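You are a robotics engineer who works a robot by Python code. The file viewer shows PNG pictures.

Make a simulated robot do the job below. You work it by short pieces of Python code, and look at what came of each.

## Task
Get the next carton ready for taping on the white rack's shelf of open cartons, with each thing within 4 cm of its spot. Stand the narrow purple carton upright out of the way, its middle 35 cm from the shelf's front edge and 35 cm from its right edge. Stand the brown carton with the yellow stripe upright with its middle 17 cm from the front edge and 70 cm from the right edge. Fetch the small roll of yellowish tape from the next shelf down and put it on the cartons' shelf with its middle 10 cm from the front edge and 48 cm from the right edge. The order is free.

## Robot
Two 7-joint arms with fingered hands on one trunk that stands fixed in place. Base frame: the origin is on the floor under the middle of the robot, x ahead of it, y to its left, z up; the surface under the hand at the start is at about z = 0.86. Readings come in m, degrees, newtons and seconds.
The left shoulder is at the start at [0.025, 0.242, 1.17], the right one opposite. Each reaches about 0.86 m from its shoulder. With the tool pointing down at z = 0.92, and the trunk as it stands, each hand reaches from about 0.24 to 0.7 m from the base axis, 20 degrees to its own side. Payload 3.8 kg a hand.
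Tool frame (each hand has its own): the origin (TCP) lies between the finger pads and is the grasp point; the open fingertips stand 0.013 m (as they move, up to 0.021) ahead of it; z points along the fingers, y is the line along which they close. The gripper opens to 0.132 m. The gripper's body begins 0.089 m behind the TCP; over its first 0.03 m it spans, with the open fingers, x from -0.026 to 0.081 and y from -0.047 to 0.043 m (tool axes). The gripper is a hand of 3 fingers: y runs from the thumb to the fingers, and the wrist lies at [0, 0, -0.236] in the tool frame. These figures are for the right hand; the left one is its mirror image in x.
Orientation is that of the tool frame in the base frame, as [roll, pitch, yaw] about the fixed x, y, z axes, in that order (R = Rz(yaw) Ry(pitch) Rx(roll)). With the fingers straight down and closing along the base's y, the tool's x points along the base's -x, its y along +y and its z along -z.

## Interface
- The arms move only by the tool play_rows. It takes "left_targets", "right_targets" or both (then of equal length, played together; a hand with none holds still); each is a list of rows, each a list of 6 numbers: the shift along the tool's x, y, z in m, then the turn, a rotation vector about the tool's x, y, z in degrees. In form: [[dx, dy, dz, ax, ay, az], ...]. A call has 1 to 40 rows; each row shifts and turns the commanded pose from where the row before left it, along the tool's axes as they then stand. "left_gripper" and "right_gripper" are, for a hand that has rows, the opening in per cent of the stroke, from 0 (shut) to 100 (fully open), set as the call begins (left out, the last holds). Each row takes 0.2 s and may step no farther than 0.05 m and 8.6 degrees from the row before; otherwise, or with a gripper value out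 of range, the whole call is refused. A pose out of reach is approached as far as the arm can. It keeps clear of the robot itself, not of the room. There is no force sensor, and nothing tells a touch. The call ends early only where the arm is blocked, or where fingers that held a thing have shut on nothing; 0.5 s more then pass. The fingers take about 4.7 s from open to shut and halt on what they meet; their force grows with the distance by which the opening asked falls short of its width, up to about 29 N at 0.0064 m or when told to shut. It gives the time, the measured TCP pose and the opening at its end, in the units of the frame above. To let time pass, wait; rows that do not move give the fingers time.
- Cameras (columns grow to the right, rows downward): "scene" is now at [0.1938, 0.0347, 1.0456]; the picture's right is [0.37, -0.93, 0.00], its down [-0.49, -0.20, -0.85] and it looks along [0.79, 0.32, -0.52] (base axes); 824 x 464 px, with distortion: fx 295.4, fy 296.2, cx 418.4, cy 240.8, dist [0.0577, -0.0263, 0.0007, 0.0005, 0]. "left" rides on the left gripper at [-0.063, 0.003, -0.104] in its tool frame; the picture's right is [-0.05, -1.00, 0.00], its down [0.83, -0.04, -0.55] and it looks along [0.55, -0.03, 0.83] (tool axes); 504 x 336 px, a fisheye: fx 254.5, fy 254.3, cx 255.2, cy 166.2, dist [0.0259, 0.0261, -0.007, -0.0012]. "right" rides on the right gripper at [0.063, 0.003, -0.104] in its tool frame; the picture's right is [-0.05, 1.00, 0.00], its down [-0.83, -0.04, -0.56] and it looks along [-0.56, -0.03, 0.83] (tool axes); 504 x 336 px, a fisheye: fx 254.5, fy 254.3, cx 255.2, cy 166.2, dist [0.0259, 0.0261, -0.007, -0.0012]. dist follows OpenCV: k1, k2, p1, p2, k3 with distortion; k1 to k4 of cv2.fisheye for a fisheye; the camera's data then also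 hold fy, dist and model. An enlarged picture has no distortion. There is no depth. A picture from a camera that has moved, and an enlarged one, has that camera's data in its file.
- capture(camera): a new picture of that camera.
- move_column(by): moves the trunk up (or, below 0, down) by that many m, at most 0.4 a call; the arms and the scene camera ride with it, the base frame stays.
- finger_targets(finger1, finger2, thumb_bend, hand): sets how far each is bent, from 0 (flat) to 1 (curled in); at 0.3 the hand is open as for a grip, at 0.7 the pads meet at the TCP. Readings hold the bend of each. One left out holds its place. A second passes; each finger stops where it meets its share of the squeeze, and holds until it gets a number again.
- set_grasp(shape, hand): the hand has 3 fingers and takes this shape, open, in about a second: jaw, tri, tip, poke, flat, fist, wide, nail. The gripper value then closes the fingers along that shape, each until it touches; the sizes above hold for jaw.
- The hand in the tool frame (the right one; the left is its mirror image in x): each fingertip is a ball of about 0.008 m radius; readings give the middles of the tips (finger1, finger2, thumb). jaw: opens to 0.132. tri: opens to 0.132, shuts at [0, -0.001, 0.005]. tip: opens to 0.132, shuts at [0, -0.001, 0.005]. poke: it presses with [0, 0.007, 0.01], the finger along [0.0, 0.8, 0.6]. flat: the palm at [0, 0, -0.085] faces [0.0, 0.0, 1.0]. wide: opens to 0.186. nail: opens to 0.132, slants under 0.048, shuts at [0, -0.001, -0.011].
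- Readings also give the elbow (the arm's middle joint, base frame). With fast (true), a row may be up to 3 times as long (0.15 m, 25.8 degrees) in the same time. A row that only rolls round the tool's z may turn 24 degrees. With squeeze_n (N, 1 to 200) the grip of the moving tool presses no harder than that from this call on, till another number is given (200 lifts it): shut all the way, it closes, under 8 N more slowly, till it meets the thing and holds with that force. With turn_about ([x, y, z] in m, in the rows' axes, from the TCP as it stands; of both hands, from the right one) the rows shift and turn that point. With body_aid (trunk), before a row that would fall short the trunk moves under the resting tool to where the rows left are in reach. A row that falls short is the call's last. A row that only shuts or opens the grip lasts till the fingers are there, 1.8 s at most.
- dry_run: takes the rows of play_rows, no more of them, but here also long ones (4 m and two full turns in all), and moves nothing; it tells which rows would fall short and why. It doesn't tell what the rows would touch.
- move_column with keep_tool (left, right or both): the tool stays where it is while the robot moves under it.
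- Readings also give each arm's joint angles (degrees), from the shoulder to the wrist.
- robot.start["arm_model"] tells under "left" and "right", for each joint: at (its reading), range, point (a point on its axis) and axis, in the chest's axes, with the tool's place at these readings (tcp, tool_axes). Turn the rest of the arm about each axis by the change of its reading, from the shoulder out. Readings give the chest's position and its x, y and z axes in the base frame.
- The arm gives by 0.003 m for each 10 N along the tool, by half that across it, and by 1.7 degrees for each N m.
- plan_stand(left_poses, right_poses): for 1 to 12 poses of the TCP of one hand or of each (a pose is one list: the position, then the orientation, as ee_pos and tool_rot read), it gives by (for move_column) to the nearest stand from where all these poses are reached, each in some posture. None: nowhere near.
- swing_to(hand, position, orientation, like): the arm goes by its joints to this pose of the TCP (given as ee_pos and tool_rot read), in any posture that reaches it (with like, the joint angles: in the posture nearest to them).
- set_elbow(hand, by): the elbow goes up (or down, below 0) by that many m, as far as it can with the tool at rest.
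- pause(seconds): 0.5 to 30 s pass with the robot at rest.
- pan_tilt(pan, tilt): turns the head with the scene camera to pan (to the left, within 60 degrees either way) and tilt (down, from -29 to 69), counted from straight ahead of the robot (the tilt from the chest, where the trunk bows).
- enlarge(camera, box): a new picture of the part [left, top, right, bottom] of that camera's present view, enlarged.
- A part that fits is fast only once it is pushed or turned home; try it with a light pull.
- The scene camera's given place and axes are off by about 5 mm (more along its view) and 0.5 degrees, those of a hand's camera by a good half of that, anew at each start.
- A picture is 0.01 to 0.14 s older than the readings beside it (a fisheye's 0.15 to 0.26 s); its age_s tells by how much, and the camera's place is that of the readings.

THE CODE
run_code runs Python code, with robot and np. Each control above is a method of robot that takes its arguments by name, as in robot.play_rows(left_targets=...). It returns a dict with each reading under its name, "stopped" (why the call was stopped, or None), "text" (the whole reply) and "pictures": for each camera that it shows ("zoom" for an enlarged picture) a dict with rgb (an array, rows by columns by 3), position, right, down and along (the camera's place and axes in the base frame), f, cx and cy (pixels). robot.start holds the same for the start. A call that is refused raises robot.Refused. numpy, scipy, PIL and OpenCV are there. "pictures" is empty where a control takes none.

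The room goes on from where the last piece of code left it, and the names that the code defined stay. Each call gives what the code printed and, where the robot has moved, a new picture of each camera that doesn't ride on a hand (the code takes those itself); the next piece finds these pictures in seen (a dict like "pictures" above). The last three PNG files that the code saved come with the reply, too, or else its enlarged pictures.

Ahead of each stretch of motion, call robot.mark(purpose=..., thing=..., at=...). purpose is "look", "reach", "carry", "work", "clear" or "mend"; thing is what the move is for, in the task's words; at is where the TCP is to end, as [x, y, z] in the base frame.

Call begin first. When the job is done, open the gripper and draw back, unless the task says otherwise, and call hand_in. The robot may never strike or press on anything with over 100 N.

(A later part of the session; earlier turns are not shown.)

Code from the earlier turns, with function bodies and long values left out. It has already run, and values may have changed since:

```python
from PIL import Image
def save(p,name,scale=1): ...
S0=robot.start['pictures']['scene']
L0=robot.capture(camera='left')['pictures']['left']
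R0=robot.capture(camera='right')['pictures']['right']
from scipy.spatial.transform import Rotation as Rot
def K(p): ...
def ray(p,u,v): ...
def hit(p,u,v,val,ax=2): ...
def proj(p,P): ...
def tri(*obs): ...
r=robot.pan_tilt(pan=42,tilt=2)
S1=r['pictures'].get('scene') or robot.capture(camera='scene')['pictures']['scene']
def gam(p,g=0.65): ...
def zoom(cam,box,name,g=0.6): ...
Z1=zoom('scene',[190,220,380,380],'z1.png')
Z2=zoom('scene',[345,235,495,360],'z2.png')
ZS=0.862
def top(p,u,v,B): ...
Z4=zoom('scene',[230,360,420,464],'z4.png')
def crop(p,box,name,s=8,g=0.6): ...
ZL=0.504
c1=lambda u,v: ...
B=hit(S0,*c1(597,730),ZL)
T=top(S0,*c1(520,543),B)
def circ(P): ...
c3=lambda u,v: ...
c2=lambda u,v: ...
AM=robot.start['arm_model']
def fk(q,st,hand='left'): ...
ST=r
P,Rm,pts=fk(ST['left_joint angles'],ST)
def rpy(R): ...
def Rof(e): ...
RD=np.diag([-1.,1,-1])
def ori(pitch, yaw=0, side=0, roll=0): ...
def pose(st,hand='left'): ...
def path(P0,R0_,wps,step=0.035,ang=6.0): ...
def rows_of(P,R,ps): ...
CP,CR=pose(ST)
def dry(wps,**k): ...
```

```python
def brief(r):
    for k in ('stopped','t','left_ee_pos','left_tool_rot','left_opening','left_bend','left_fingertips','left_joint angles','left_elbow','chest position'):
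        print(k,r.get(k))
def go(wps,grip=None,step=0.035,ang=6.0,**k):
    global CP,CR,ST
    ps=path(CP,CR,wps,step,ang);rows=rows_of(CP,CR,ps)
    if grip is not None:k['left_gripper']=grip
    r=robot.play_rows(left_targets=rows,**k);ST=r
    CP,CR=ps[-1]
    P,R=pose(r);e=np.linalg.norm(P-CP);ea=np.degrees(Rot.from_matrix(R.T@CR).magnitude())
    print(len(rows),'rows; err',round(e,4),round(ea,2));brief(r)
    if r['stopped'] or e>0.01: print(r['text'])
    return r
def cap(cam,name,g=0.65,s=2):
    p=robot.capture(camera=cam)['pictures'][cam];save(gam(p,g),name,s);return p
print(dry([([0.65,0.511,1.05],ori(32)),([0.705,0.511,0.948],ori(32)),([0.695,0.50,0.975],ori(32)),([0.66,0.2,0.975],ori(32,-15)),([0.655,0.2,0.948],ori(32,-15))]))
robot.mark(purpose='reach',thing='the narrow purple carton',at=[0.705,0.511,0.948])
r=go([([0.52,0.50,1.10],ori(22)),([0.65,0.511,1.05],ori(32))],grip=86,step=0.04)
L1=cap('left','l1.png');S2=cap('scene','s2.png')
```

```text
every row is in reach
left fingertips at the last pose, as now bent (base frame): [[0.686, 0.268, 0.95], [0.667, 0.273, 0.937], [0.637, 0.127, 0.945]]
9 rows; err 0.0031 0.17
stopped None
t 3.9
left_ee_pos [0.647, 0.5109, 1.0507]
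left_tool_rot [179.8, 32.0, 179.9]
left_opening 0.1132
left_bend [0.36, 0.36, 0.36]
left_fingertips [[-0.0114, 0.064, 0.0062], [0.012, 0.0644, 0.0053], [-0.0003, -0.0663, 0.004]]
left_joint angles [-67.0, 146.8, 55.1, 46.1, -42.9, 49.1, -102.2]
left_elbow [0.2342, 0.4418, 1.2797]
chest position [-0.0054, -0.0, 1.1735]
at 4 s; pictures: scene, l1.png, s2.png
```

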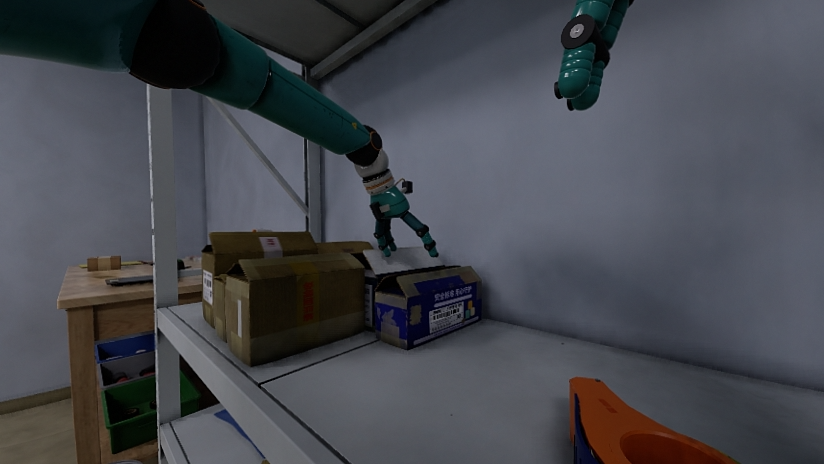

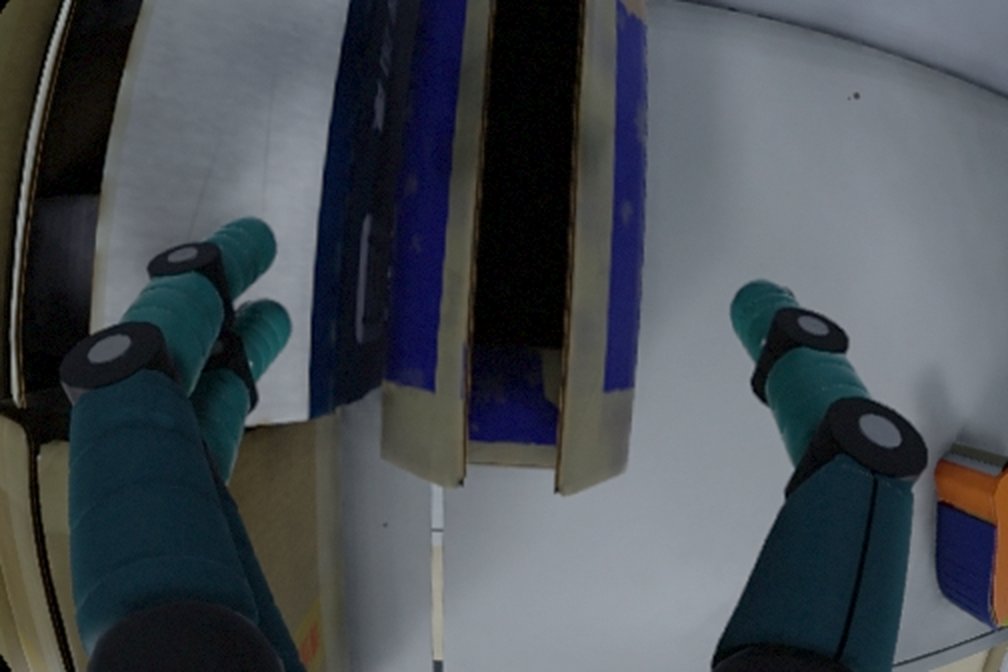

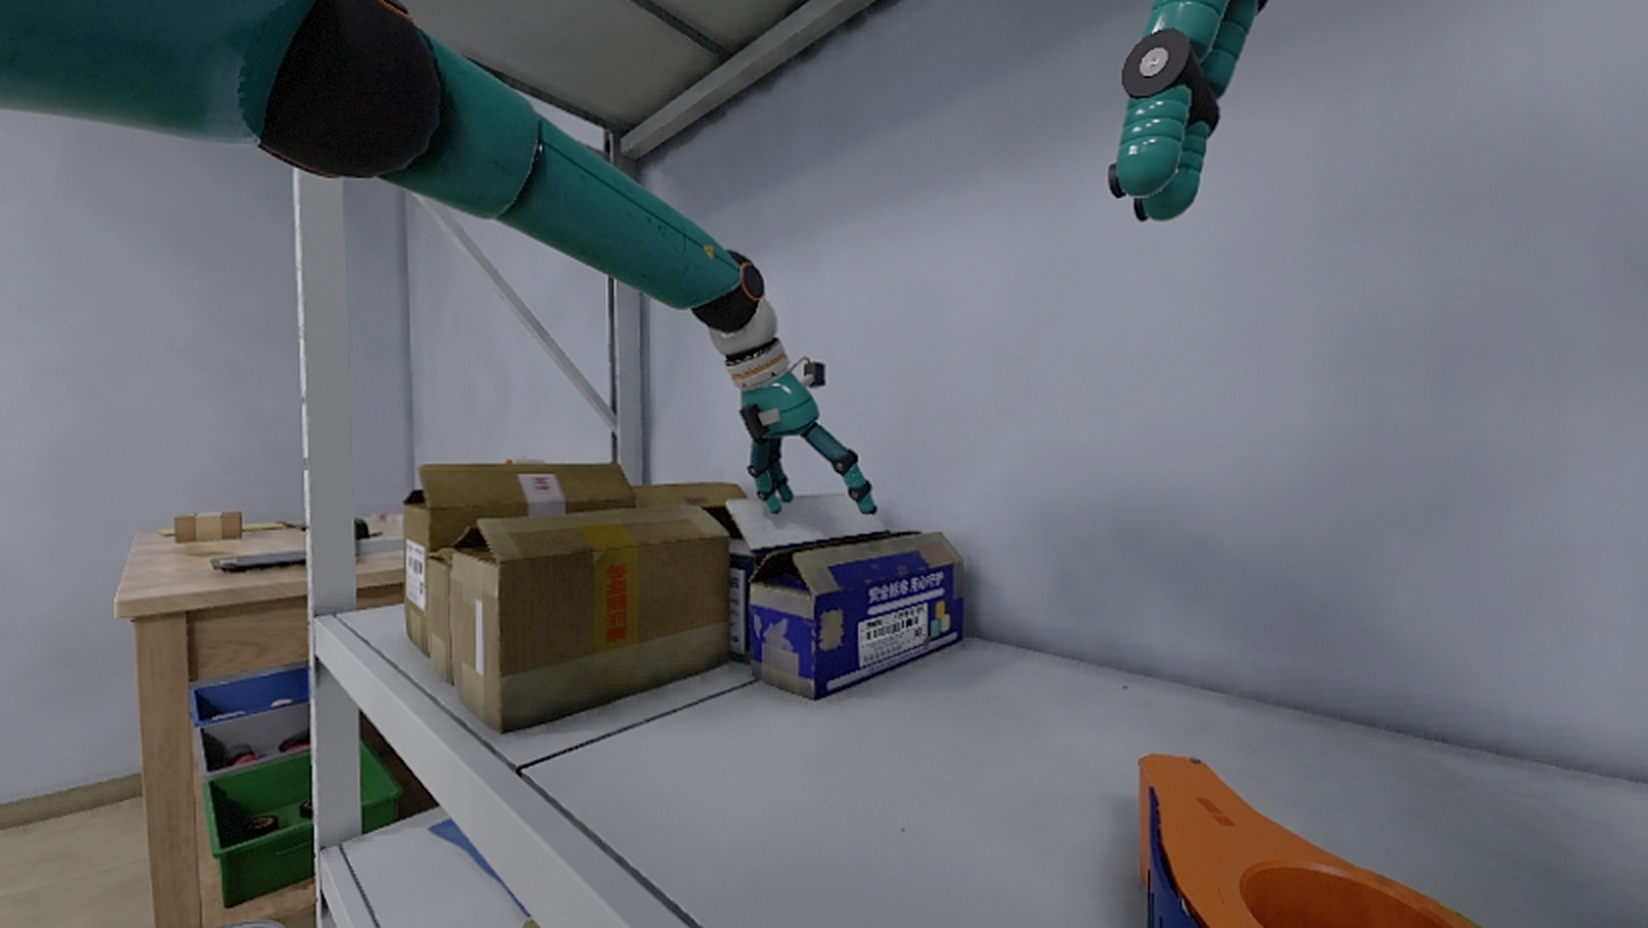

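```python
print('pFL top',tri((L1,381/2,457/2),(Z2,246,208)))
print('pFR top',tri((L1,627/2,471/2),(Z2,361,232)))
print('flapR',tri((L1,557/2,493/2),(Z2,326,155)))
print('flapL',tri((L1,463/2,486/2),(Z2,283,153)))
print('dk top',tri((L1,310/2,419/2),(Z2,252,162)))
print('bBR',tri((L1,342/2,408/2),(Z2,207,354)))
for uv in [(381,457),(386,350),(395,220),(408,100),(422,5)]: print('L',hit(L1,uv[0]/2,uv[1]/2,0.965))
for uv in [(627,471),(638,350),(645,220),(647,100),(645,5)]: print('R',hit(L1,uv[0]/2,uv[1]/2,0.965))
for uv in [(310,419),(313,280),(328,120),(348,5)]: print('D',hit(L1,uv[0]/2,uv[1]/2,0.995))
for uv in [(330,410),(335,280),(350,120)]: print('D2',hit(L1,uv[0]/2,uv[1]/2,0.987))
print('seam',hit(L1,437/2,520/2,ZS),hit(L1,437/2,660/2,ZS))
print('speck',tri((S0,870/2,307/2),(R0,688/2,472/2),(L1,856/2,96/2),(S2,1125/2,687/2)))
print(dry([([0.68,0.511,1.0],ori(32)),([0.705,0.511,0.948],ori(32)),([0.695,0.50,0.975],ori(32)),([0.66,0.2,0.975],ori(32,-15)),([0.655,0.2,0.948],ori(32,-15))]))
ZL1=zoom('left',[120,60,360,270],'zl1.png',0.5)
```

```text
pFL top (array([0.5858, 0.5572, 0.9667]), [0.0026, 0.0026])
pFR top (array([0.5814, 0.4557, 0.9679]), [0.0006, 0.0006])
flapR (array([0.5857, 0.4886, 1.004 ]), [0.0013, 0.0013])
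flapL (array([0.5857, 0.5218, 1.0016]), [0.0005, 0.0005])
dk top (array([0.6064, 0.5785, 0.9895]), [0.0043, 0.0043])
bBR (array([0.5886, 0.6019, 0.8711]), [0.0051, 0.0051])
L [0.5833 0.5595 0.965 ]
L [0.6289 0.5579 0.965 ]
L [0.6829 0.5567 0.965 ]
L [0.7367 0.5554 0.965 ]
L [0.7864 0.5538 0.965 ]
R [0.5809 0.4544 0.965 ]
R [0.6332 0.4534 0.965 ]
R [0.6882 0.4523 0.965 ]
R [0.7434 0.4511 0.965 ]
R [0.7947 0.4504 0.965 ]
D [0.6044 0.5798 0.995 ]
D [0.6552 0.5797 0.995 ]
D [0.7158 0.5793 0.995 ]
D [0.7672 0.5781 0.995 ]
D2 [0.6067 0.5746 0.987 ]
D2 [0.6558 0.5739 0.987 ]
D2 [0.7188 0.5732 0.987 ]
seam [0.5123 0.5464 0.862 ] [0.3987 0.5467 0.862 ]
speck (array([0.8246, 0.2488, 0.8637]), [0.0008, 0.0046, 0.0022, 0.0029])
left hand would fall short: row 1, 2, 3, 4, 5 (row 1: joint 1, 2 at its end (1 is at the shoulder); short by 0.06 m and 0.0 degrees; another posture of the arm reaches the last pose; with body_aid the robot looks for a place from which the rows are in reach)
left fingertips at the last pose, as now bent (base frame): [[0.684, 0.258, 0.949], [0.664, 0.264, 0.936], [0.64, 0.136, 0.945]]
zl1.png (504, 504, 3) 468.1 288.5 254.7 None
at 4 s; pictures: scene, zl1.png
```

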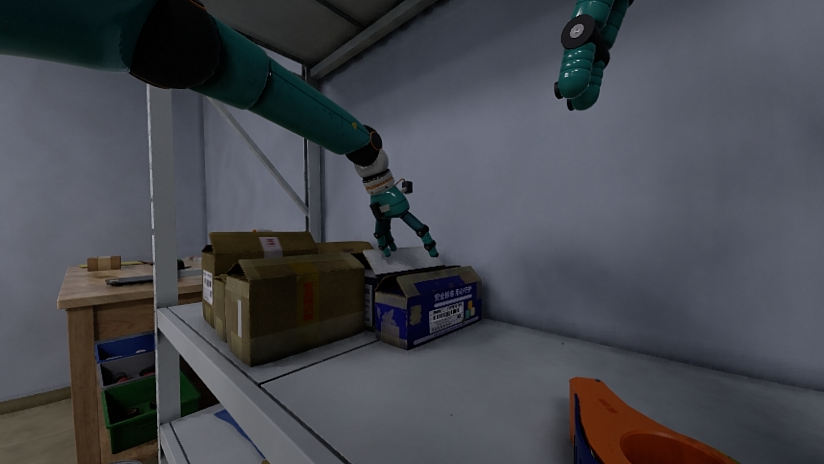

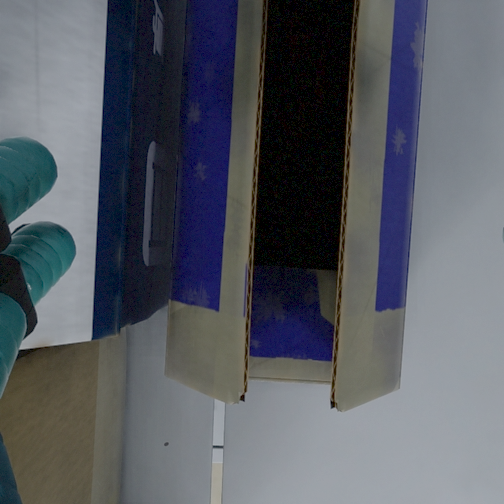

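```python
from scipy.optimize import least_squares
RG=np.array(AM['left']['range'])
def ik(P,R,q0,st=None,ez=None):
    st=st or ST
    def f(q):
        p,r,pts=fk(q,st);e=list((p-P)*100)+list(Rot.from_matrix(r.T@R).as_rotvec()*30)
        if ez is not None:e.append((pts[3][2]-ez)*30)
        return np.r_[e,(q-np.array(q0))*1e-4]
    s=least_squares(f,np.clip(q0,RG[:,0]+1,RG[:,1]-1),bounds=(RG[:,0],RG[:,1]))
    return s.x,np.linalg.norm(s.fun[:6]),fk(s.x,st)[2][3]
G=np.array([0.70,0.5045,0.948])
tail=[([0.65,0.506,1.05],ori(32)),(G,ori(32)),([0.695,0.50,0.975],ori(32)),([0.66,0.2,0.975],ori(32,-15)),([0.655,0.2,0.948],ori(32,-15))]
def dry2(wps,step=0.04,ang=6.0):
    rows=rows_of(CP,CR,path(CP,CR,wps,step,ang));return len(rows),robot.dry_run(left_targets=rows[:40])['text'].split('\n')[0][:230]
for A in [(0.50,0.51,1.06),(0.46,0.51,1.06),(0.43,0.51,1.06),(0.40,0.51,1.06),(0.36,0.51,1.06),(0.45,0.50,1.0),(0.42,0.50,1.0),(0.45,0.5,1.12),(0.41,0.5,1.12)]:
    print(A,dry2([(A,ori(32))]+tail))
for ez in (1.25,1.2,1.15,1.1):
    print(ez,ik(np.array([0.62,0.506,1.10]),ori(32),[90,60,-100,50,-40,50,-100],ez=ez))
```

```text
(0.5, 0.51, 1.06) (21, 'left hand would fall short: row 9, 10, 11, 19, 20 (row 9: joint 1, 2 at its end (1 is at the shoulder); short by 0.039 m and 0.0 degrees; another posture of the arm reaches the last pose; with body_aid the robot looks for a place ')
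(0.46, 0.51, 1.06) (23, 'left hand would fall short: row 11, 12, 13, 21, 22 (row 11: joint 1, 2 at its end (1 is at the shoulder); short by 0.039 m and 0.0 degrees; another posture of the arm reaches the last pose; with body_aid the robot looks for a plac')
(0.43, 0.51, 1.06) (25, 'left hand would fall short: row 13, 14, 15, 23, 24 (row 13: joint 1, 2 at its end (1 is at the shoulder); short by 0.039 m and 0.0 degrees; another posture of the arm reaches the last pose; with body_aid the robot looks for a plac')
(0.4, 0.51, 1.06) (27, 'left hand would fall short: row 15, 16, 17, 25, 26 (row 15: joint 1, 2 at its end (1 is at the shoulder); short by 0.039 m and 0.0 degrees; another posture of the arm reaches the last pose; with body_aid the robot looks for a plac')
(0.36, 0.51, 1.06) (29, 'left hand would fall short: row 17, 18, 19, 27, 28 (row 17: joint 1, 2 at its end (1 is at the shoulder); short by 0.04 m and 0.0 degrees; another posture of the arm reaches the last pose; with body_aid the robot looks for a place')
(0.45, 0.5, 1.0) (25, 'left hand would fall short: row 13, 14, 15, 23, 24 (row 13: joint 1, 2 at its end (1 is at the shoulder); short by 0.039 m and 0.0 degrees; another posture of the arm reaches the last pose; with body_aid the robot looks for a plac')
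(0.42, 0.5, 1.0) (25, 'left hand would fall short: row 13, 14, 15, 23, 24 (row 13: joint 1, 2 at its end (1 is at the shoulder); short by 0.039 m and 0.0 degrees; another posture of the arm reaches the last pose; with body_aid the robot looks for a plac')
(0.45, 0.5, 1.12) (25, 'left hand would fall short: row 13, 14, 15, 23, 24 (row 13: joint 1, 2 at its end (1 is at the shoulder); short by 0.039 m and 0.0 degrees; another posture of the arm reaches the last pose; with body_aid the robot looks for a plac')
(0.41, 0.5, 1.12) (27, 'left hand would fall short: row 15, 16, 17, 25, 26 (row 15: joint 1, 2 at its end (1 is at the shoulder); short by 0.039 m and 0.0 degrees; another posture of the arm reaches the last pose; with body_aid the robot looks for a plac')
1.25 (array([ 89.0647,  84.9383, -67.0416,  69.7263, -84.9999,  67.0927,
       -83.1584]), np.float64(3.3893766552000626e-06), array([0.2   , 0.5095, 1.25  ]))
1.2 (array([ 72.2305,  78.2103, -35.8043,  68.9832, -99.7452,  78.5187,
       -83.7094]), np.float64(3.4371204925595833e-06), array([0.2131, 0.5089, 1.2   ]))
1.15 (array([  64.6723,   67.1031,  -10.8313,   68.488 , -117.3142,   90.8372,
        -87.8848]), np.float64(5.499076967307053e-06), array([0.2368, 0.4907, 1.15  ]))
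1.1 (array([  66.5701,   47.0249,   19.8943,   68.6282, -150.5665,  106.5806,
       -103.0824]), np.float64(4.8148025377191085e-05), array([0.2879, 0.4256, 1.1   ]))
at 4 s; pictures: scene
```

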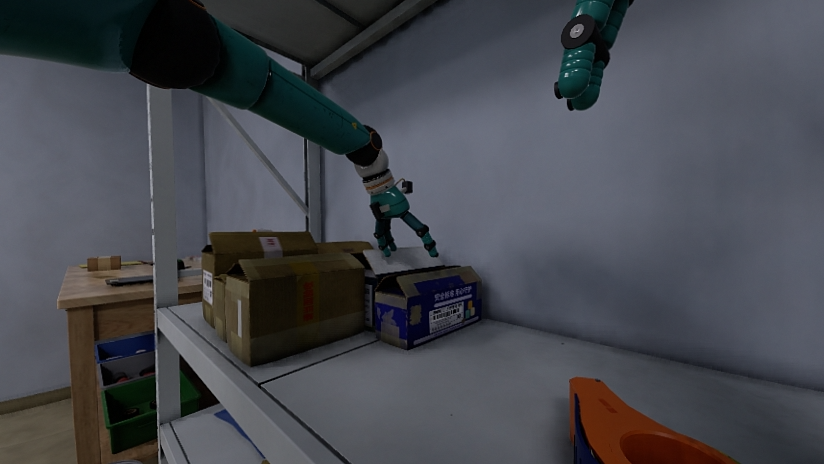

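```python
q0=np.array(ST['left_joint angles'])
def segd(p,a,b):
    t=np.clip(np.dot(p-a,b-a)/max(np.dot(b-a,b-a),1e-9),0,1);return np.linalg.norm(p-a-t*(b-a))
def sw(q0,q1,show=False,n=11):
    Ps=[fk(q0+(q1-q0)*t,ST) for t in np.linspace(0,1,n)]
    if show:
        for p,r_,pts in Ps:print('  ',p,r_[:,2],pts[3])
    T=np.array([p[0] for p in Ps]);return round(max(segd(p,T[0],T[-1]) for p in T),3),T.min(0),T.max(0)
for B,pt in [((0.62,0.506,1.10),32),((0.45,0.5,1.12),32),((0.35,0.5,1.12),20)]:
  for ez in (1.25,1.2,1.15):
    q1,e,el=ik(np.array(B),ori(pt),[70,80,-40,70,-90,70,-85],ez=ez)
    print(B,ez,q1.round(0),round(e,3),sw(q0,q1))
print()
for A,pa in [((0.33,0.48,1.10),0),((0.40,0.48,1.10),15),((0.42,0.48,1.12),32)]:
  for eza in (1.33,1.29):
    qa,e,el=ik(np.array(A),ori(pa),[20,126,-15,100,-56,80,-80],ez=eza)
    for ez in (1.25,1.2):
        q1,e1,el=ik(np.array((0.62,0.506,1.10)),ori(32),[70,80,-40,70,-90,70,-85],ez=ez)
        print(A,qa.round(0),round(e,3),ez,sw(qa,q1))
print()
for x in (0.28,0.33,0.38):
  for z in (1.0,1.1):
    for pt in (0,16,32):
        print(x,z,pt,dry2([((x,0.48,z),ori(pt))]+tail[:2])[1][:90])
```

```text
(0.62, 0.506, 1.1) 1.25 [ 89.  85. -67.  70. -85.  67. -83.] 0.0 (np.float64(0.322), array([0.4459, 0.506 , 1.0509]), array([0.6472, 0.7641, 1.2298]))
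(0.62, 0.506, 1.1) 1.2 [  72.   78.  -36.   69. -100.   79.  -84.] 0.0 (np.float64(0.315), array([0.4453, 0.506 , 1.0509]), array([0.6472, 0.7553, 1.2199]))
(0.62, 0.506, 1.1) 1.15 [  65.   67.  -11.   68. -117.   91.  -88.] 0.0 (np.float64(0.328), array([0.4287, 0.506 , 1.0509]), array([0.6472, 0.7628, 1.217 ]))
(0.45, 0.5, 1.12) 1.25 [-20. 102.  46. 103. -83.  71. -73.] 0.0 (np.float64(0.036), array([0.45  , 0.5   , 1.0509]), array([0.6472, 0.5331, 1.1201]))
(0.45, 0.5, 1.12) 1.2 [  8.  94.  27. 104. -90.  82. -72.] 0.0 (np.float64(0.078), array([0.4499, 0.5   , 1.0509]), array([0.6472, 0.5693, 1.1439]))
(0.45, 0.5, 1.12) 1.15 [ 21.  84.  25. 105. -98.  94. -73.] 0.0 (np.float64(0.101), array([0.4374, 0.5   , 1.0509]), array([0.6472, 0.5938, 1.1545]))
(0.35, 0.5, 1.12) 1.25 [ 130.  126. -100.  115.  -79.   87.  -75.] 0.0 (np.float64(0.219), array([0.3338, 0.5   , 1.0509]), array([0.6472, 0.6494, 1.2822]))
(0.35, 0.5, 1.12) 1.2 [ 163.  130. -125.  114.  -87.   98.  -74.] 0.0 (np.float64(0.266), array([0.2825, 0.5   , 1.0509]), array([0.6472, 0.6885, 1.3278]))
(0.35, 0.5, 1.12) 1.15 [ 170.  133. -128.  115.  -90.  102.  -74.] 0.409 (np.float64(0.28), array([0.2617, 0.5006, 1.0509]), array([0.6472, 0.6965, 1.3427]))

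(0.33, 0.48, 1.1) [ 42. 121. -27. 107. -61.  88. -77.] 0.0 1.25 (np.float64(0.031), array([0.33, 0.48, 1.08]), array([0.62  , 0.5198, 1.1   ]))
(0.33, 0.48, 1.1) [ 42. 121. -27. 107. -61.  88. -77.] 0.0 1.2 (np.float64(0.028), array([0.33  , 0.48  , 1.0995]), array([0.62  , 0.5233, 1.1013]))
(0.33, 0.48, 1.1) [ 97. 115. -75. 109. -69.  97. -72.] 0.0 1.25 (np.float64(0.007), array([0.33, 0.48, 1.1 ]), array([0.62  , 0.506 , 1.1071]))
(0.33, 0.48, 1.1) [ 97. 115. -75. 109. -69.  97. -72.] 0.0 1.2 (np.float64(0.032), array([0.33, 0.48, 1.1 ]), array([0.62  , 0.506 , 1.1314]))
(0.4, 0.48, 1.1) [ 34. 120. -20. 105. -64.  72. -76.] 0.0 1.25 (np.float64(0.038), array([0.4   , 0.48  , 1.0825]), array([0.62  , 0.5282, 1.1   ]))
(0.4, 0.48, 1.1) [ 34. 120. -20. 105. -64.  72. -76.] 0.0 1.2 (np.float64(0.038), array([0.4   , 0.48  , 1.0995]), array([0.62  , 0.532 , 1.1076]))
(0.4, 0.48, 1.1) [ 93. 114. -72. 108. -74.  81. -72.] 0.0 1.25 (np.float64(0.011), array([0.4 , 0.48, 1.1 ]), array([0.62  , 0.506 , 1.1103]))
(0.4, 0.48, 1.1) [ 93. 114. -72. 108. -74.  81. -72.] 0.0 1.2 (np.float64(0.035), array([0.4 , 0.48, 1.1 ]), array([0.62  , 0.506 , 1.1345]))
(0.42, 0.48, 1.12) [ 63. 126. -49. 115. -70.  54. -74.] 0.0 1.25 (np.float64(0.024), array([0.42, 0.48, 1.1 ]), array([0.62  , 0.5189, 1.1212]))
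(0.42, 0.48, 1.12) [ 63. 126. -49. 115. -70.  54. -74.] 0.0 1.2 (np.float64(0.035), array([0.42, 0.48, 1.1 ]), array([0.62  , 0.5154, 1.1394]))
(0.42, 0.48, 1.12) [ 97. 122. -77. 116. -79.  63. -71.] 0.0 1.25 (np.float64(0.025), array([0.42, 0.48, 1.1 ]), array([0.62  , 0.5086, 1.1322]))
(0.42, 0.48, 1.12) [ 97. 122. -77. 116. -79.  63. -71.] 0.0 1.2 (np.float64(0.054), array([0.42, 0.48, 1.1 ]), array([0.62  , 0.506 , 1.1616]))

0.28 1.0 0 left hand would fall short: row 21, 22, 23 (row 21: joint 1, 2 at its end (1 is at the sho
0.28 1.0 16 left hand would fall short: row 21, 22, 23 (row 21: joint 1, 2 at its end (1 is at the sho
0.28 1.0 32 left hand would fall short: row 21, 22, 23 (row 21: joint 1, 2 at its end (1 is at the sho
0.28 1.1 0 left hand would fall short: row 21, 22, 23 (row 21: joint 1, 2 at its end (1 is at the sho
0.28 1.1 16 left hand would fall short: row 21, 22, 23 (row 21: joint 1, 2 at its end (1 is at the sho
0.28 1.1 32 left hand would fall short: row 21, 22, 23 (row 21: joint 1, 2 at its end (1 is at the sho
0.33 1.0 0 left hand would fall short: row 18, 19, 20, 21 (row 18: joint 1, 2 at its end (1 is at the
0.33 1.0 16 left hand would fall short: row 18, 19, 20, 21 (row 18: joint 1, 2 at its end (1 is at the
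0.33 1.0 32 left hand would fall short: row 18, 19, 20, 21 (row 18: joint 1, 2 at its end (1 is at the
0.33 1.1 0 left hand would fall short: row 18, 19, 20, 21 (row 18: joint 1, 2 at its end (1 is at the
0.33 1.1 16 left hand would fall short: row 19, 20, 21 (row 19: joint 1, 2 at its end (1 is at the sho
0.33 1.1 32 left hand would fall short: row 19, 20, 21 (row 19: joint 1, 2 at its end (1 is at the sho
0.38 1.0 0 left hand would fall short: row 15, 16, 17 (row 15: joint 1, 2 at its end (1 is at the sho
0.38 1.0 16 left hand would fall short: row 15, 16, 17 (row 15: joint 1, 2 at its end (1 is at the sho
0.38 1.0 32 left hand would fall short: row 15, 16, 17 (row 15: joint 1, 2 at its end (1 is at the sho
0.38 1.1 0 left hand would fall short: row 15, 16, 17 (row 15: joint 1, 2 at its end (1 is at the sho
0.38 1.1 16 left hand would fall short: row 15, 16, 17 (row 15: joint 1, 2 at its end (1 is at the sho
0.38 1.1 32 left hand would fall short: row 15, 16, 17 (row 15: joint 1, 2 at its end (1 is at the sho
at 4 s; pictures: scene
```

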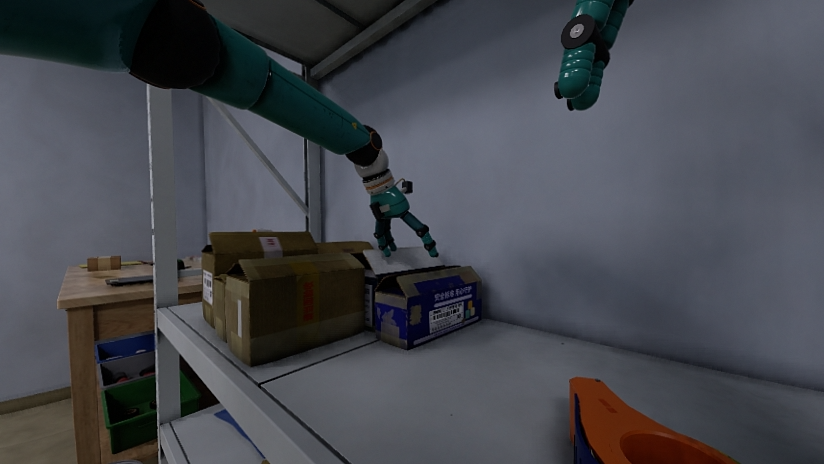

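```python
robot.mark(purpose='mend',thing='the narrow purple carton (shoulder at its joint ends: change the arm posture)',at=[0.63,0.506,1.09])
r=go([([0.45,0.505,1.12],ori(32))],step=0.045)
L2=cap('left','l2.png')
qa=np.array(ST['left_joint angles'])
for ez in (1.25,1.22,1.19):
    q1,e1,el=ik(np.array((0.63,0.506,1.09)),ori(32),[70,80,-40,70,-90,70,-85],ez=ez)
    print(ez,q1,sw(qa,q1,True,6))
```

```text
5 rows; err 0.0027 0.3
stopped None
t 5.2
left_ee_pos [0.4497, 0.5033, 1.1179]
left_tool_rot [-180.0, 32.3, -180.0]
left_opening 0.1132
left_bend [0.36, 0.36, 0.36]
left_fingertips [[-0.0114, 0.064, 0.0062], [0.012, 0.0644, 0.0053], [-0.0003, -0.0663, 0.004]]
left_joint angles [-22.2, 102.1, 47.7, 101.9, -82.9, 70.7, -73.7]
left_elbow [0.0393, 0.5561, 1.2507]
chest position [-0.0054, 0.0004, 1.1734]
   [0.4504 0.5047 1.1188] [ 0.5329 -0.0016 -0.8462] [0.0378 0.5556 1.2503]
   [0.4716 0.5364 1.0948] [ 0.5462 -0.0398 -0.8367] [0.0522 0.5605 1.2224]
   [0.5048 0.5433 1.0666] [ 0.5434 -0.0872 -0.8349] [0.084  0.5591 1.2012]
   [0.547  0.5309 1.0484] [ 0.529  -0.1148 -0.8408] [0.1275 0.5493 1.1958]
   [0.5913 0.5129 1.0528] [ 0.5177 -0.0924 -0.8506] [0.1729 0.5306 1.2119]
   [0.63  0.506 1.09 ] [ 0.5299 -0.     -0.848 ] [0.2085 0.5047 1.25  ]
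1.25 [ 90.8147  83.3788 -70.9748  67.3964 -83.7307  65.0181 -84.0707] (np.float64(0.06), array([0.4504, 0.5047, 1.0484]), array([0.63  , 0.5433, 1.1188]))
   [0.4504 0.5047 1.1188] [ 0.5329 -0.0016 -0.8462] [0.0378 0.5556 1.2503]
   [0.4683 0.5458 1.1037] [ 0.5572 -0.0126 -0.8302] [0.0485 0.5612 1.2205]
   [0.4979 0.5611 1.0798] [ 0.5607 -0.0436 -0.8269] [0.0775 0.5607 1.195 ]
   [0.5391 0.5525 1.0612] [ 0.5485 -0.0707 -0.8331] [0.1206 0.5519 1.1828]
   [0.5858 0.5295 1.0613] [ 0.5322 -0.0643 -0.8442] [0.1696 0.5337 1.1903]
   [0.63  0.506 1.09 ] [ 0.5299 -0.     -0.848 ] [0.2141 0.5066 1.22  ]
1.22 [ 79.5437  80.2804 -50.9942  66.9998 -92.869   71.8069 -83.8926] (np.float64(0.064), array([0.4504, 0.5047, 1.0612]), array([0.63  , 0.5611, 1.1188]))
   [0.4504 0.5047 1.1188] [ 0.5329 -0.0016 -0.8462] [0.0378 0.5556 1.2503]
   [0.4647 0.5556 1.1116] [ 0.5689  0.0119 -0.8223] [0.045  0.5621 1.2167]
   [0.4908 0.5784 1.0905] [ 0.5772 -0.0056 -0.8166] [0.0724 0.5621 1.1855]
   [0.5313 0.5725 1.0704] [ 0.5655 -0.0332 -0.824 ] [0.1167 0.5531 1.1663]
   [0.5808 0.5443 1.0666] [ 0.5441 -0.0411 -0.838 ] [0.1704 0.5334 1.1666]
   [0.63  0.506 1.09 ] [ 0.5299 -0.     -0.848 ] [0.2231 0.503  1.19  ]
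1.19 [  71.5844   75.4177  -33.6976   66.5712 -102.4178   78.7813  -84.9004] (np.float64(0.077), array([0.4504, 0.5047, 1.0666]), array([0.63  , 0.5784, 1.1188]))
at 5 s; pictures: scene, l2.png
```

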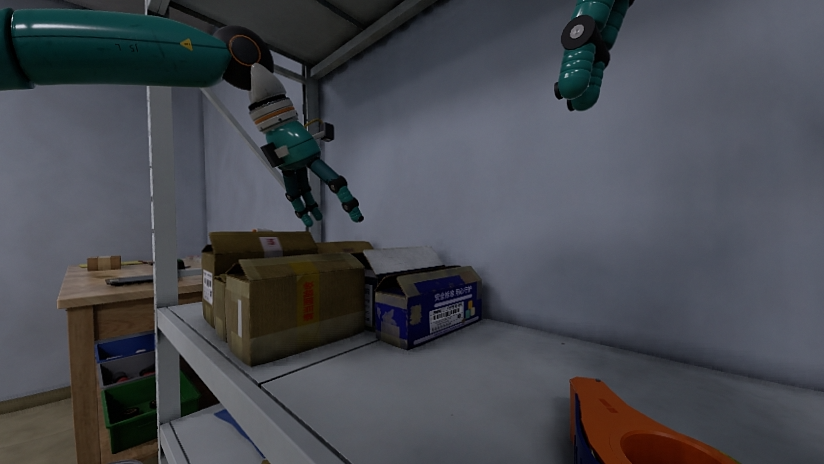

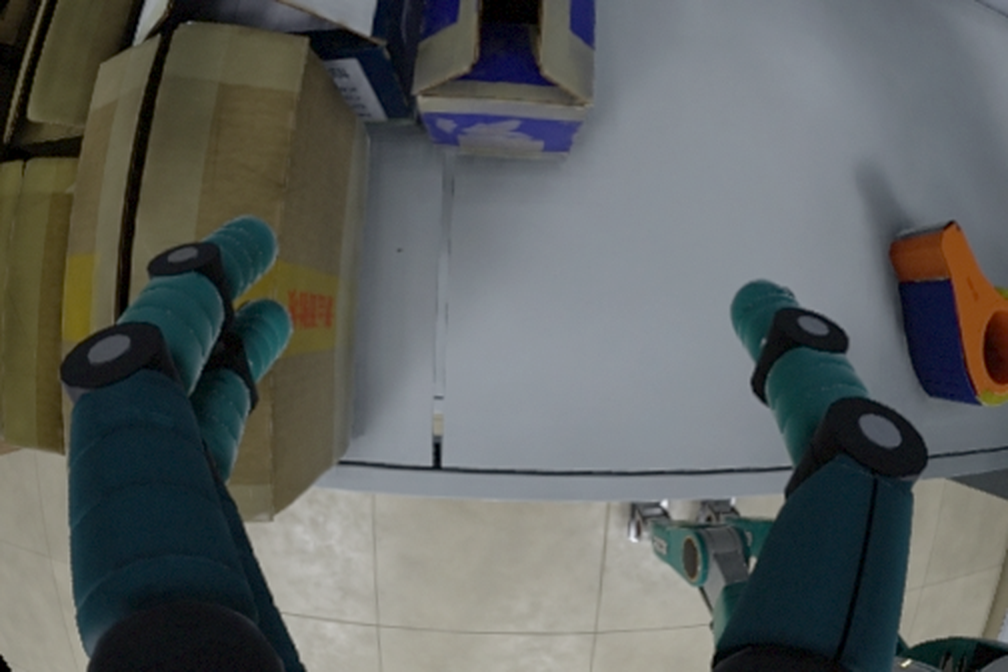

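```python
d=dry2(tail);print(d)
if 'every row' not in d[1]:
    r=robot.set_elbow(hand='left',by=-0.06);ST=r;brief(r)
    print(dry2(tail))
print('pFL top',tri((L1,381/2,457/2),(L2,415/2,93/2)))
print('pFR top',tri((L1,627/2,471/2),(L2,593/2,104/2)))
print('pFR bot',tri((S0,565/2,349/2),(L2,570/2,160/2)),hit(L2,570/2,160/2,ZS),hit(L2,432/2,150/2,ZS))
print('flapR',tri((L1,557/2,493/2),(L2,538/2,66/2)))
print('T',tri((L0,409/2,93/2),(L2,437/2,466/2),(S0,186/2,453/2)))
print('front',hit(L2,437/2,495/2,ZS),hit(L2,700/2,499/2,ZS))
```

```text
(19, 'every row is in reach')
pFL top (array([0.5806, 0.5611, 0.9559]), [0.0004, 0.0004])
pFR top (array([0.5784, 0.4534, 0.9571]), [0.0012, 0.0012])
pFR bot (array([0.5752, 0.4526, 0.8658]), [0.0045, 0.0045]) [0.5726 0.4548 0.862 ] [0.5757 0.5614 0.862 ]
flapR (array([0.5812, 0.4893, 0.9942]), [0.0011, 0.0011])
T (array([0.3448, 0.5456, 0.8628]), [0.0044, 0.0114, 0.0087])
front [0.3088 0.5467 0.862 ] [0.3072 0.3333 0.862 ]
at 5 s; pictures: scene
```

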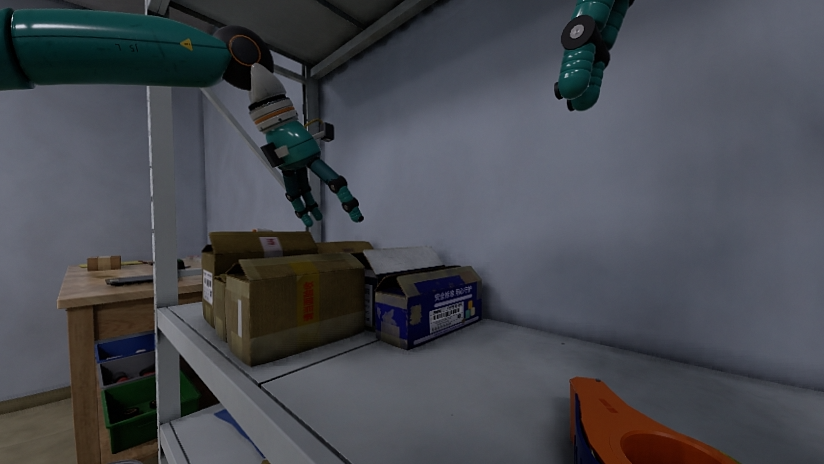

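```python
a=robot.capture(camera='left');print(a['text'][:600]);print(a.keys())
L3=cap('left','l3.png');print({k:v for k,v in L3.items() if k!='rgb'});print({k:v for k,v in L2.items() if k!='rgb'})
```

```text
taken
dict_keys(['stopped', 'text', 'taken', 'pictures'])
{'position': array([0.4476, 0.5062, 1.2409]), 'right': array([ 0.0426, -0.9987,  0.0283]), 'down': array([-0.9987, -0.0418,  0.0273]), 'along': array([-0.026 , -0.0294, -0.9992]), 'f': 254.5, 'cx': 255.2, 'cy': 166.2, 'fy': 254.3, 'dist': array([ 0.0259,  0.0261, -0.007 , -0.0012]), 'model': 'fisheye', 'age_s': 0.22}
{'position': array([0.4476, 0.5062, 1.2409]), 'right': array([ 0.0426, -0.9987,  0.0283]), 'down': array([-0.9987, -0.0418,  0.0273]), 'along': array([-0.026 , -0.0294, -0.9992]), 'f': 254.5, 'cx': 255.2, 'cy': 166.2, 'fy': 254.3, 'dist': array([ 0.0259,  0.0261, -0.007 , -0.0012]), 'model': 'fisheye', 'age_s': 0.22}
at 5 s; pictures: l3.png
```

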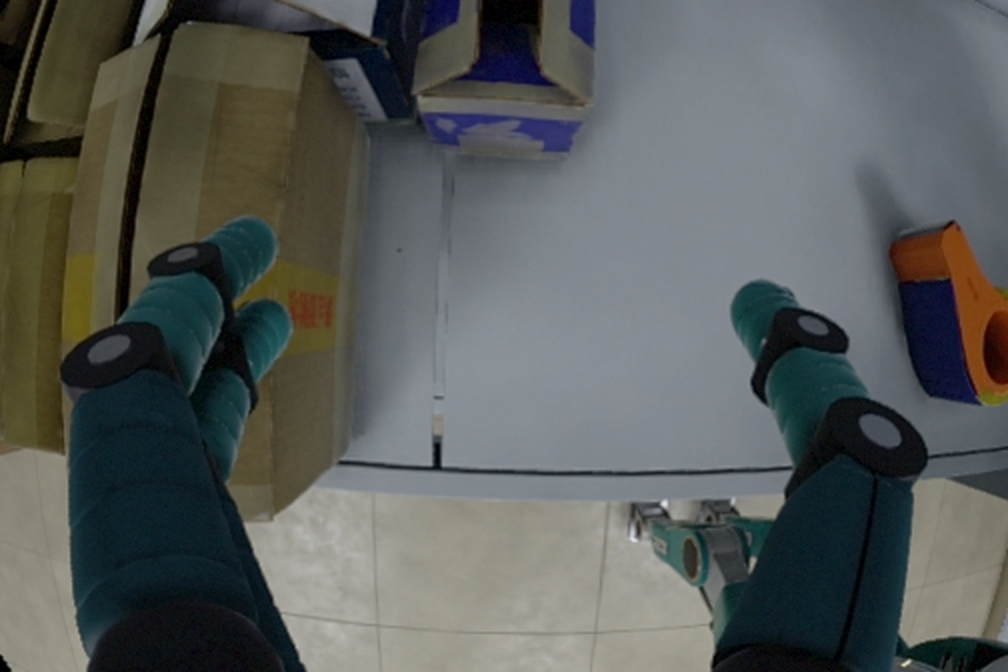

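```python
h=lambda u,v:(u/2-0.25,v/2-0.25)
OBS={
'T':[('s',S0,h(186,453)),('s',Z4,(127,113)),('l',L0,h(409,93)),('r',R0,h(990,121)),('l',L2,h(437,466))],
'spA':[('s',S0,c2(211,20)),('r',R0,h(688,472)),('l',L1,h(856,96)),('s',S2,h(1125,687))],
'spB':[('s',Z1,(562,363)),('l',L1,h(385,524)),('l',L2,h(399,250))],
'pFRb':[('s',Z2,(364,425)),('s',S0,h(565,349)),('l',L2,h(570,160))],
'br':[('s',S0,h(1303,334)),('r',R0,h(387,507))],
'pFLt':[('s',Z2,(246,208)),('l',L1,h(381,457)),('l',L2,h(415,93)),('s',S0,h(446,220))],
'pFRt':[('s',Z2,(361,232)),('l',L1,h(627,471)),('l',L2,h(593,104)),('s',S0,h(533,227))],
'flapR':[('s',Z2,(326,155)),('l',L1,h(559,494)),('l',L2,h(538,66)),('s',S0,h(492,176))],
'screw':[('s',S0,c2(305,93)),('r',R0,c3(678,868)),('s',S1,h(1196,761)),('l',L2,h(952,224))],
'bBRt':[('s',Z2,(206,119)),('l',L2,h(308,38)),('s',S0,h(395,155))],
'bFRt':[('s',Z1,(307,175)),('l',L2,h(273,520)),('s',S0,h(10,196))],
}
names=list(OBS)
def corr(p,x):
    q=dict(p);M=np.stack([p['right'],p['down'],p['along']],1);q['position']=np.array(p['position'])+M@x[:3]
    M2=M@Rot.from_rotvec(x[3:6]).as_matrix();q['right'],q['down'],q['along']=M2.T;return q
print(Z1['along'],S1['along'])
X0=np.array([tri(*[(p,*uv) for c,p,uv in OBS[n]])[0] for n in names])
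# fingertips as known points
Ps,Rs=pose(robot.start);tipsL=[Ps+Rs@np.array(t) for t in robot.start['left_fingertips']]
Pr,Rr=pose(robot.start,'right');tipsR=[Pr+Rr@np.array(t) for t in robot.start['right_fingertips']]
print(proj(Z1,tipsL),proj(S1,tipsR[:2])*2,proj(L0,tipsL)*2)
def res(x):
    C={'s':x[0:6],'l':x[6:12],'r':x[12:18]};zs=x[18];lag=x[19:21];X=x[21:].reshape(-1,3);e=[]
    for n,P in zip(names,X):
        for c,p,uv in OBS[n]:
            q=corr(p,C[c])
            if p is L1:q['position']=q['position']-lag[0]*np.array([0.9,0.1,-0.4])
            if p is L2:q['position']=q['position']-lag[1]*np.array([-0.94,0,0.33])
            e+=list((proj(q,P)[0]-uv)/(0.7 if p['f']<300 else 2))
    for c,s in (('s',1),('l',.6),('r',.6)): e+=list(C[c][:3]/(0.005*s))+list(C[c][3:]/np.radians(0.5*s))
    e+=list((X[:5,2]-zs)/0.001);e.append((zs-0.86)/0.005);e+=list(lag/0.01)
    return np.array(e)
s=least_squares(res,np.r_[np.zeros(18),0.862,0,0,X0.ravel()],x_scale=0.01)
x=s.x;print('rms',np.sqrt(np.mean(s.fun**2)));CC={'s':x[0:6],'l':x[6:12],'r':x[12:18]};print(CC,x[18:21])
for n,P in zip(names,x[21:].reshape(-1,3)):print(n,P)
```

```text
[ 0.7437  0.6677 -0.0333] [ 0.7437  0.6677 -0.0333]
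[[303.9181  28.7507]
 [251.6556  26.4051]
 [408.7747  23.7652]] [[1148.6148  170.1544]
 [1173.8687  198.4907]] [[225.1185 241.3134]
 [241.476  322.5509]
 [787.6039 310.4474]]
rms 0.7288538449222732
{'s': array([ 0.0039,  0.0014, -0.0023,  0.0005, -0.0026,  0.0049]), 'l': array([ 0.0002, -0.0034,  0.0034,  0.0054,  0.0041,  0.0044]), 'r': array([ 0.0018,  0.0019, -0.0044, -0.0051, -0.001 ,  0.0017])} [0.8625 0.0001 0.0117]
T [0.3527 0.5451 0.8609]
spA [0.8298 0.2487 0.8631]
spB [0.5134 0.5792 0.8621]
pFRb [0.5857 0.4554 0.864 ]
br [ 0.8758 -0.1655  0.8624]
pFLt [0.5896 0.5572 0.9651]
pFRt [0.5864 0.4559 0.9664]
flapR [0.5893 0.489  1.0019]
screw [0.5596 0.1338 0.9263]
bBRt [0.5997 0.6051 1.0126]
bFRt [0.3618 0.6109 1.0109]
at 5 s; pictures: none, as the robot has not moved
```

```python
def toolcam(p):
    q=dict(p);q['position']=np.array([-0.063,0.003,-0.104]);P,R=pose(robot.start)
    for k in('right','down','along'):q[k]=R.T@np.array(L0[k])
    return q
TC=toolcam(L1)
for uv in [(110,350),(182,255),(880,430),(813,325)]: print(hit(TC,*h(*uv),-0.022 if uv[0]<500 else -0.011,0))
print('knuckle outer',hit(TC,*h(62,370),-0.021,0),hit(TC,*h(148,266),-0.021,0))
print('open knuckle outer',hit(TC,*h(71,368),-0.021,0),hit(TC,*h(134,268),-0.021,0))
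for st_ in (0.025,0.035,0.045):
  for via in ([],[([0.56,0.505,1.10],ori(32))]):
    print(st_,dry2(via+[([0.66,0.502,1.025],ori(32,-1.5))]+tail[1:],step=st_))
```

```text
[-0.022   0.063  -0.0523]
[-0.022   0.0692 -0.0189]
[-0.011  -0.0646 -0.052 ]
[-0.011 -0.068 -0.018]
knuckle outer [-0.021   0.0707 -0.057 ] [-0.021   0.0766 -0.0219]
open knuckle outer [-0.021   0.0691 -0.0563] [-0.021   0.0799 -0.0228]
0.025 (31, 'every row is in reach')
0.025 (32, 'every row is in reach')
0.035 (21, 'every row is in reach')
0.035 (22, 'every row is in reach')
0.045 (17, 'every row is in reach')
0.045 (17, 'every row is in reach')
at 5 s; pictures: scene
```

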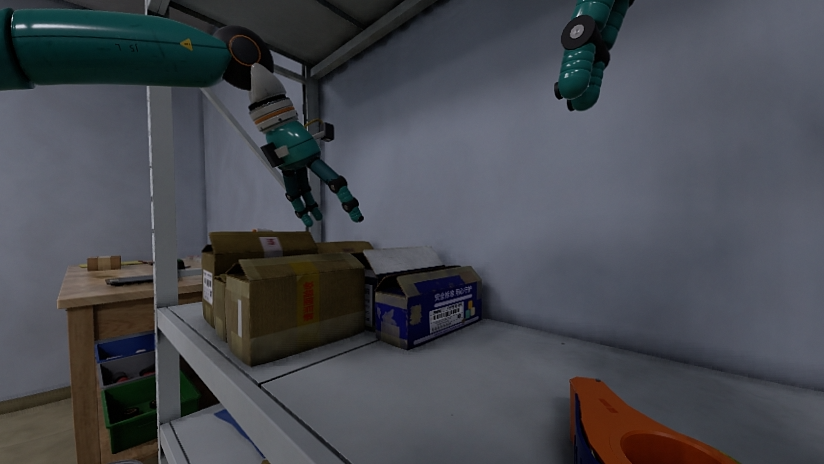

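```python
RP=ori(32,-1.5)
robot.mark(purpose='reach',thing='the narrow purple carton',at=[0.705,0.502,0.947])
r=go([([0.645,0.502,1.05],RP),([0.672,0.501,1.0],RP,0.02)],step=0.035)
L4=cap('left','l4.png');Z5=zoom('scene',[345,190,495,360],'z5.png')
```

```text
9 rows; err 0.0012 0.14
stopped None
t 8.6
left_ee_pos [0.6723, 0.5005, 1.001]
left_tool_rot [-179.9, 32.1, 178.5]
left_opening 0.1132
left_bend [0.36, 0.36, 0.36]
left_fingertips [[-0.0114, 0.064, 0.0062], [0.012, 0.0644, 0.0053], [-0.0003, -0.0663, 0.004]]
left_joint angles [66.7, 63.1, -27.3, 55.5, -111.8, 72.9, -92.5]
left_elbow [0.2556, 0.4725, 1.1382]
chest position [-0.0046, 0.0001, 1.1732]
z5.png (460, 824, 3) 807.1 407.6 138.1 None
at 9 s; pictures: scene, l4.png, z5.png
```

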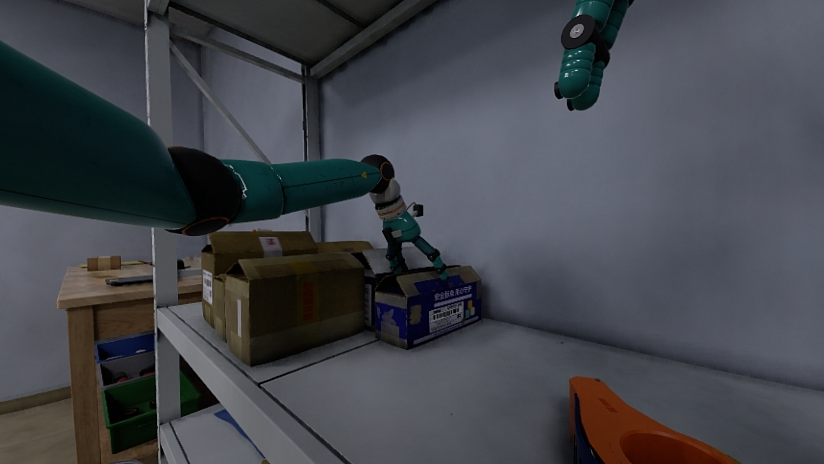

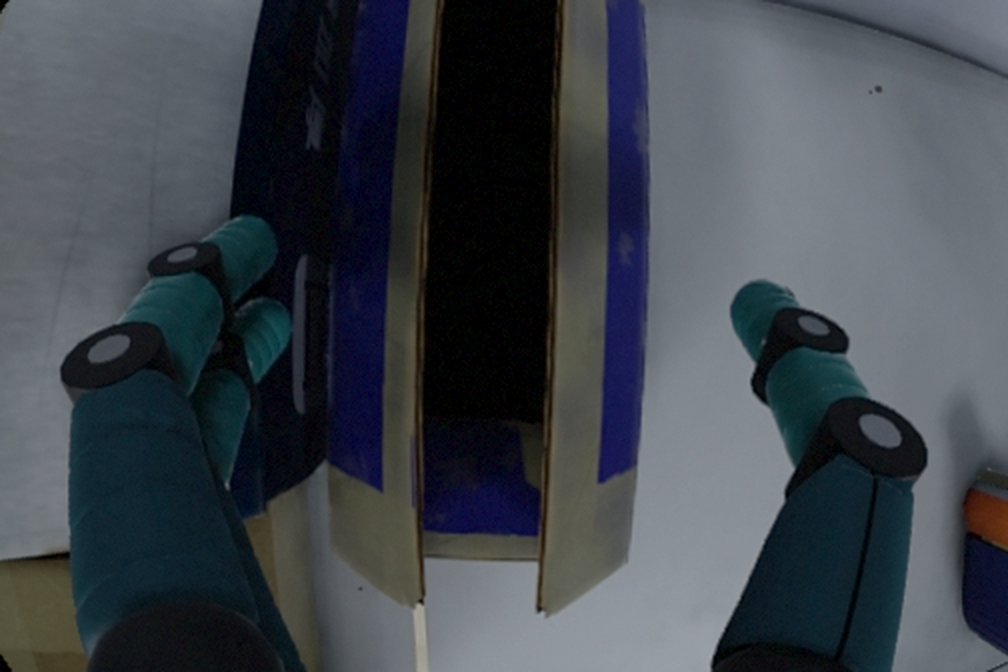

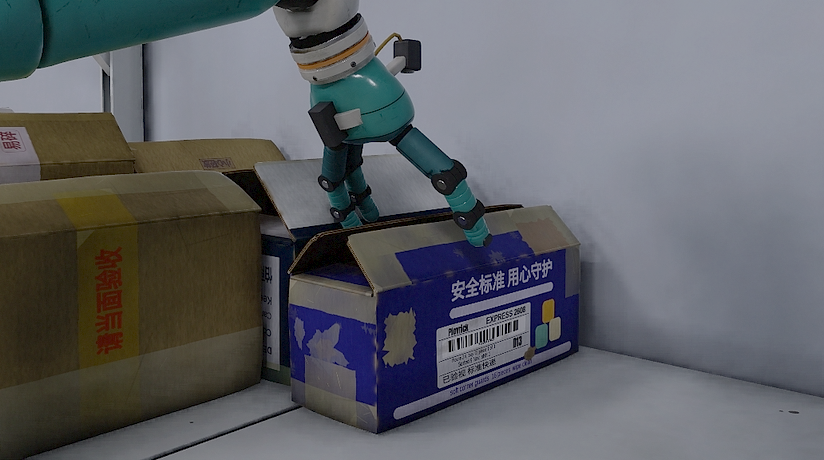

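```python
Lc=corr(L4,CC['l'])
for p in (L4,Lc):
    print('L',[hit(p,*h(*uv),0.965)[:2] for uv in [(329,555),(328,350),(336,180),(352,5)]])
    print('R',[hit(p,*h(*uv),0.965)[:2] for uv in [(629,562),(645,350),(650,180),(644,5)]])
    print('D',[hit(p,*h(*uv),0.992)[:2] for uv in [(232,200),(245,90),(262,5),(262,510)]])
Zc=corr(Z5,CC['s'])
for y in (0.485,0.50):print('black box',hit(Zc,331,147,y,1),'palm',hit(Zc,365,144,y,1))
print(proj(Zc,[CP+CR@np.array(t) for t in ST['left_fingertips']]))
for x in (0.70,0.71,0.72):
    print(x,dry2([([x,0.501,0.948],RP),([x-0.01,0.49,0.968],RP),([0.68,0.3,0.97],ori(32,-15)),([0.66,0.2,0.97],ori(32,-17)),([0.66,0.195,0.948],ori(32,-17))],step=0.02))
```

```text
L [array([0.5868, 0.5589]), array([0.6571, 0.5559]), array([0.7116, 0.5551]), array([0.7775, 0.5559])]
R [array([0.5862, 0.4569]), array([0.6587, 0.4559]), array([0.7134, 0.4544]), array([0.7802, 0.4532])]
D [array([0.6999, 0.5771]), array([0.7331, 0.5769]), array([0.7624, 0.5761]), array([0.613 , 0.5687])]
L [array([0.5934, 0.5568]), array([0.6617, 0.5538]), array([0.7149, 0.5529]), array([0.7797, 0.5535])]
R [array([0.5922, 0.4574]), array([0.6629, 0.4561]), array([0.7165, 0.4543]), array([0.7822, 0.4527])]
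D [array([0.7033, 0.5741]), array([0.7356, 0.5738]), array([0.7642, 0.573 ]), array([0.619, 0.566])]
black box [0.5699 0.485  1.0687] palm [0.6041 0.485  1.0697]
black box [0.5836 0.5    1.0679] palm [0.6191 0.5    1.0689]
[[368.0042 216.2469]
 [350.9081 231.7558]
 [475.0038 237.2678]]
0.7 (23, 'every row is in reach')
0.71 (24, 'every row is in reach')
0.72 (24, 'every row is in reach')
at 9 s; pictures: scene
```

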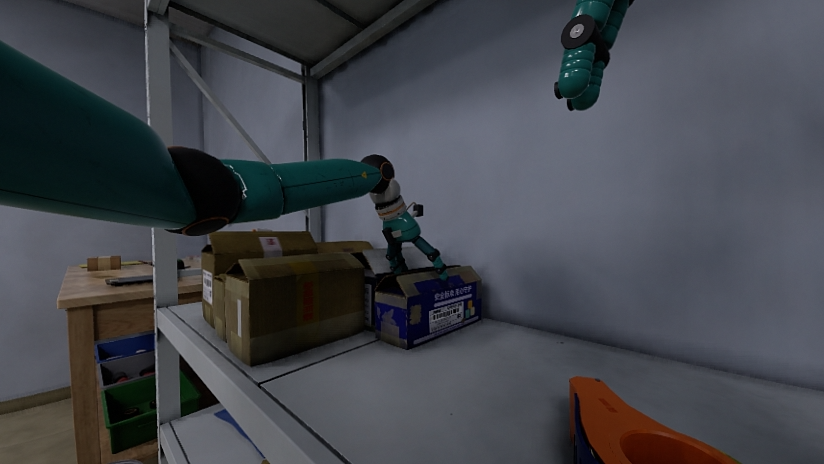

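```python
def grip(v,n=1,**k):
    global ST
    r=robot.play_rows(left_targets=[[0]*6]*n,left_gripper=v,**k);ST=r;brief(r);return r
robot.mark(purpose='reach',thing='the narrow purple carton',at=[0.712,0.5005,0.946])
r=go([([0.712,0.5005,0.946],RP)],step=0.014)
if not r['stopped'] and np.linalg.norm(pose(r)[0]-CP)<0.005:
    r=grip(0,squeeze_n=14)
L5=cap('left','l5.png');Z6=zoom('scene',[345,190,495,360],'z6.png')
```

```text
5 rows; err 0.0016 0.1
stopped None
t 9.9
left_ee_pos [0.7119, 0.4991, 0.9452]
left_tool_rot [180.0, 32.0, 178.6]
left_opening 0.1132
left_bend [0.36, 0.36, 0.36]
left_fingertips [[-0.0114, 0.064, 0.0062], [0.0125, 0.065, 0.0065], [-0.0003, -0.0663, 0.004]]
left_joint angles [73.7, 52.6, -30.5, 32.4, -113.2, 64.3, -104.1]
left_elbow [0.3001, 0.4242, 1.1307]
chest position [-0.0047, 0.0001, 1.1733]
stopped None
t 11.6
left_ee_pos [0.7118, 0.4992, 0.9452]
left_tool_rot [-180.0, 32.1, 178.5]
left_opening 0.0979
left_bend [0.41, 0.41, 0.41]
left_fingertips [[-0.0119, 0.0566, 0.0059], [0.0125, 0.0557, 0.0057], [-0.0005, -0.0572, 0.0048]]
left_joint angles [73.6, 52.6, -30.6, 32.7, -113.3, 64.3, -103.9]
left_elbow [0.3014, 0.4186, 1.1303]
chest position [-0.0048, 0.0002, 1.1733]
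z6.png (460, 824, 3) 807.1 407.6 138.1 None
at 12 s; pictures: scene, l5.png, z6.png
```

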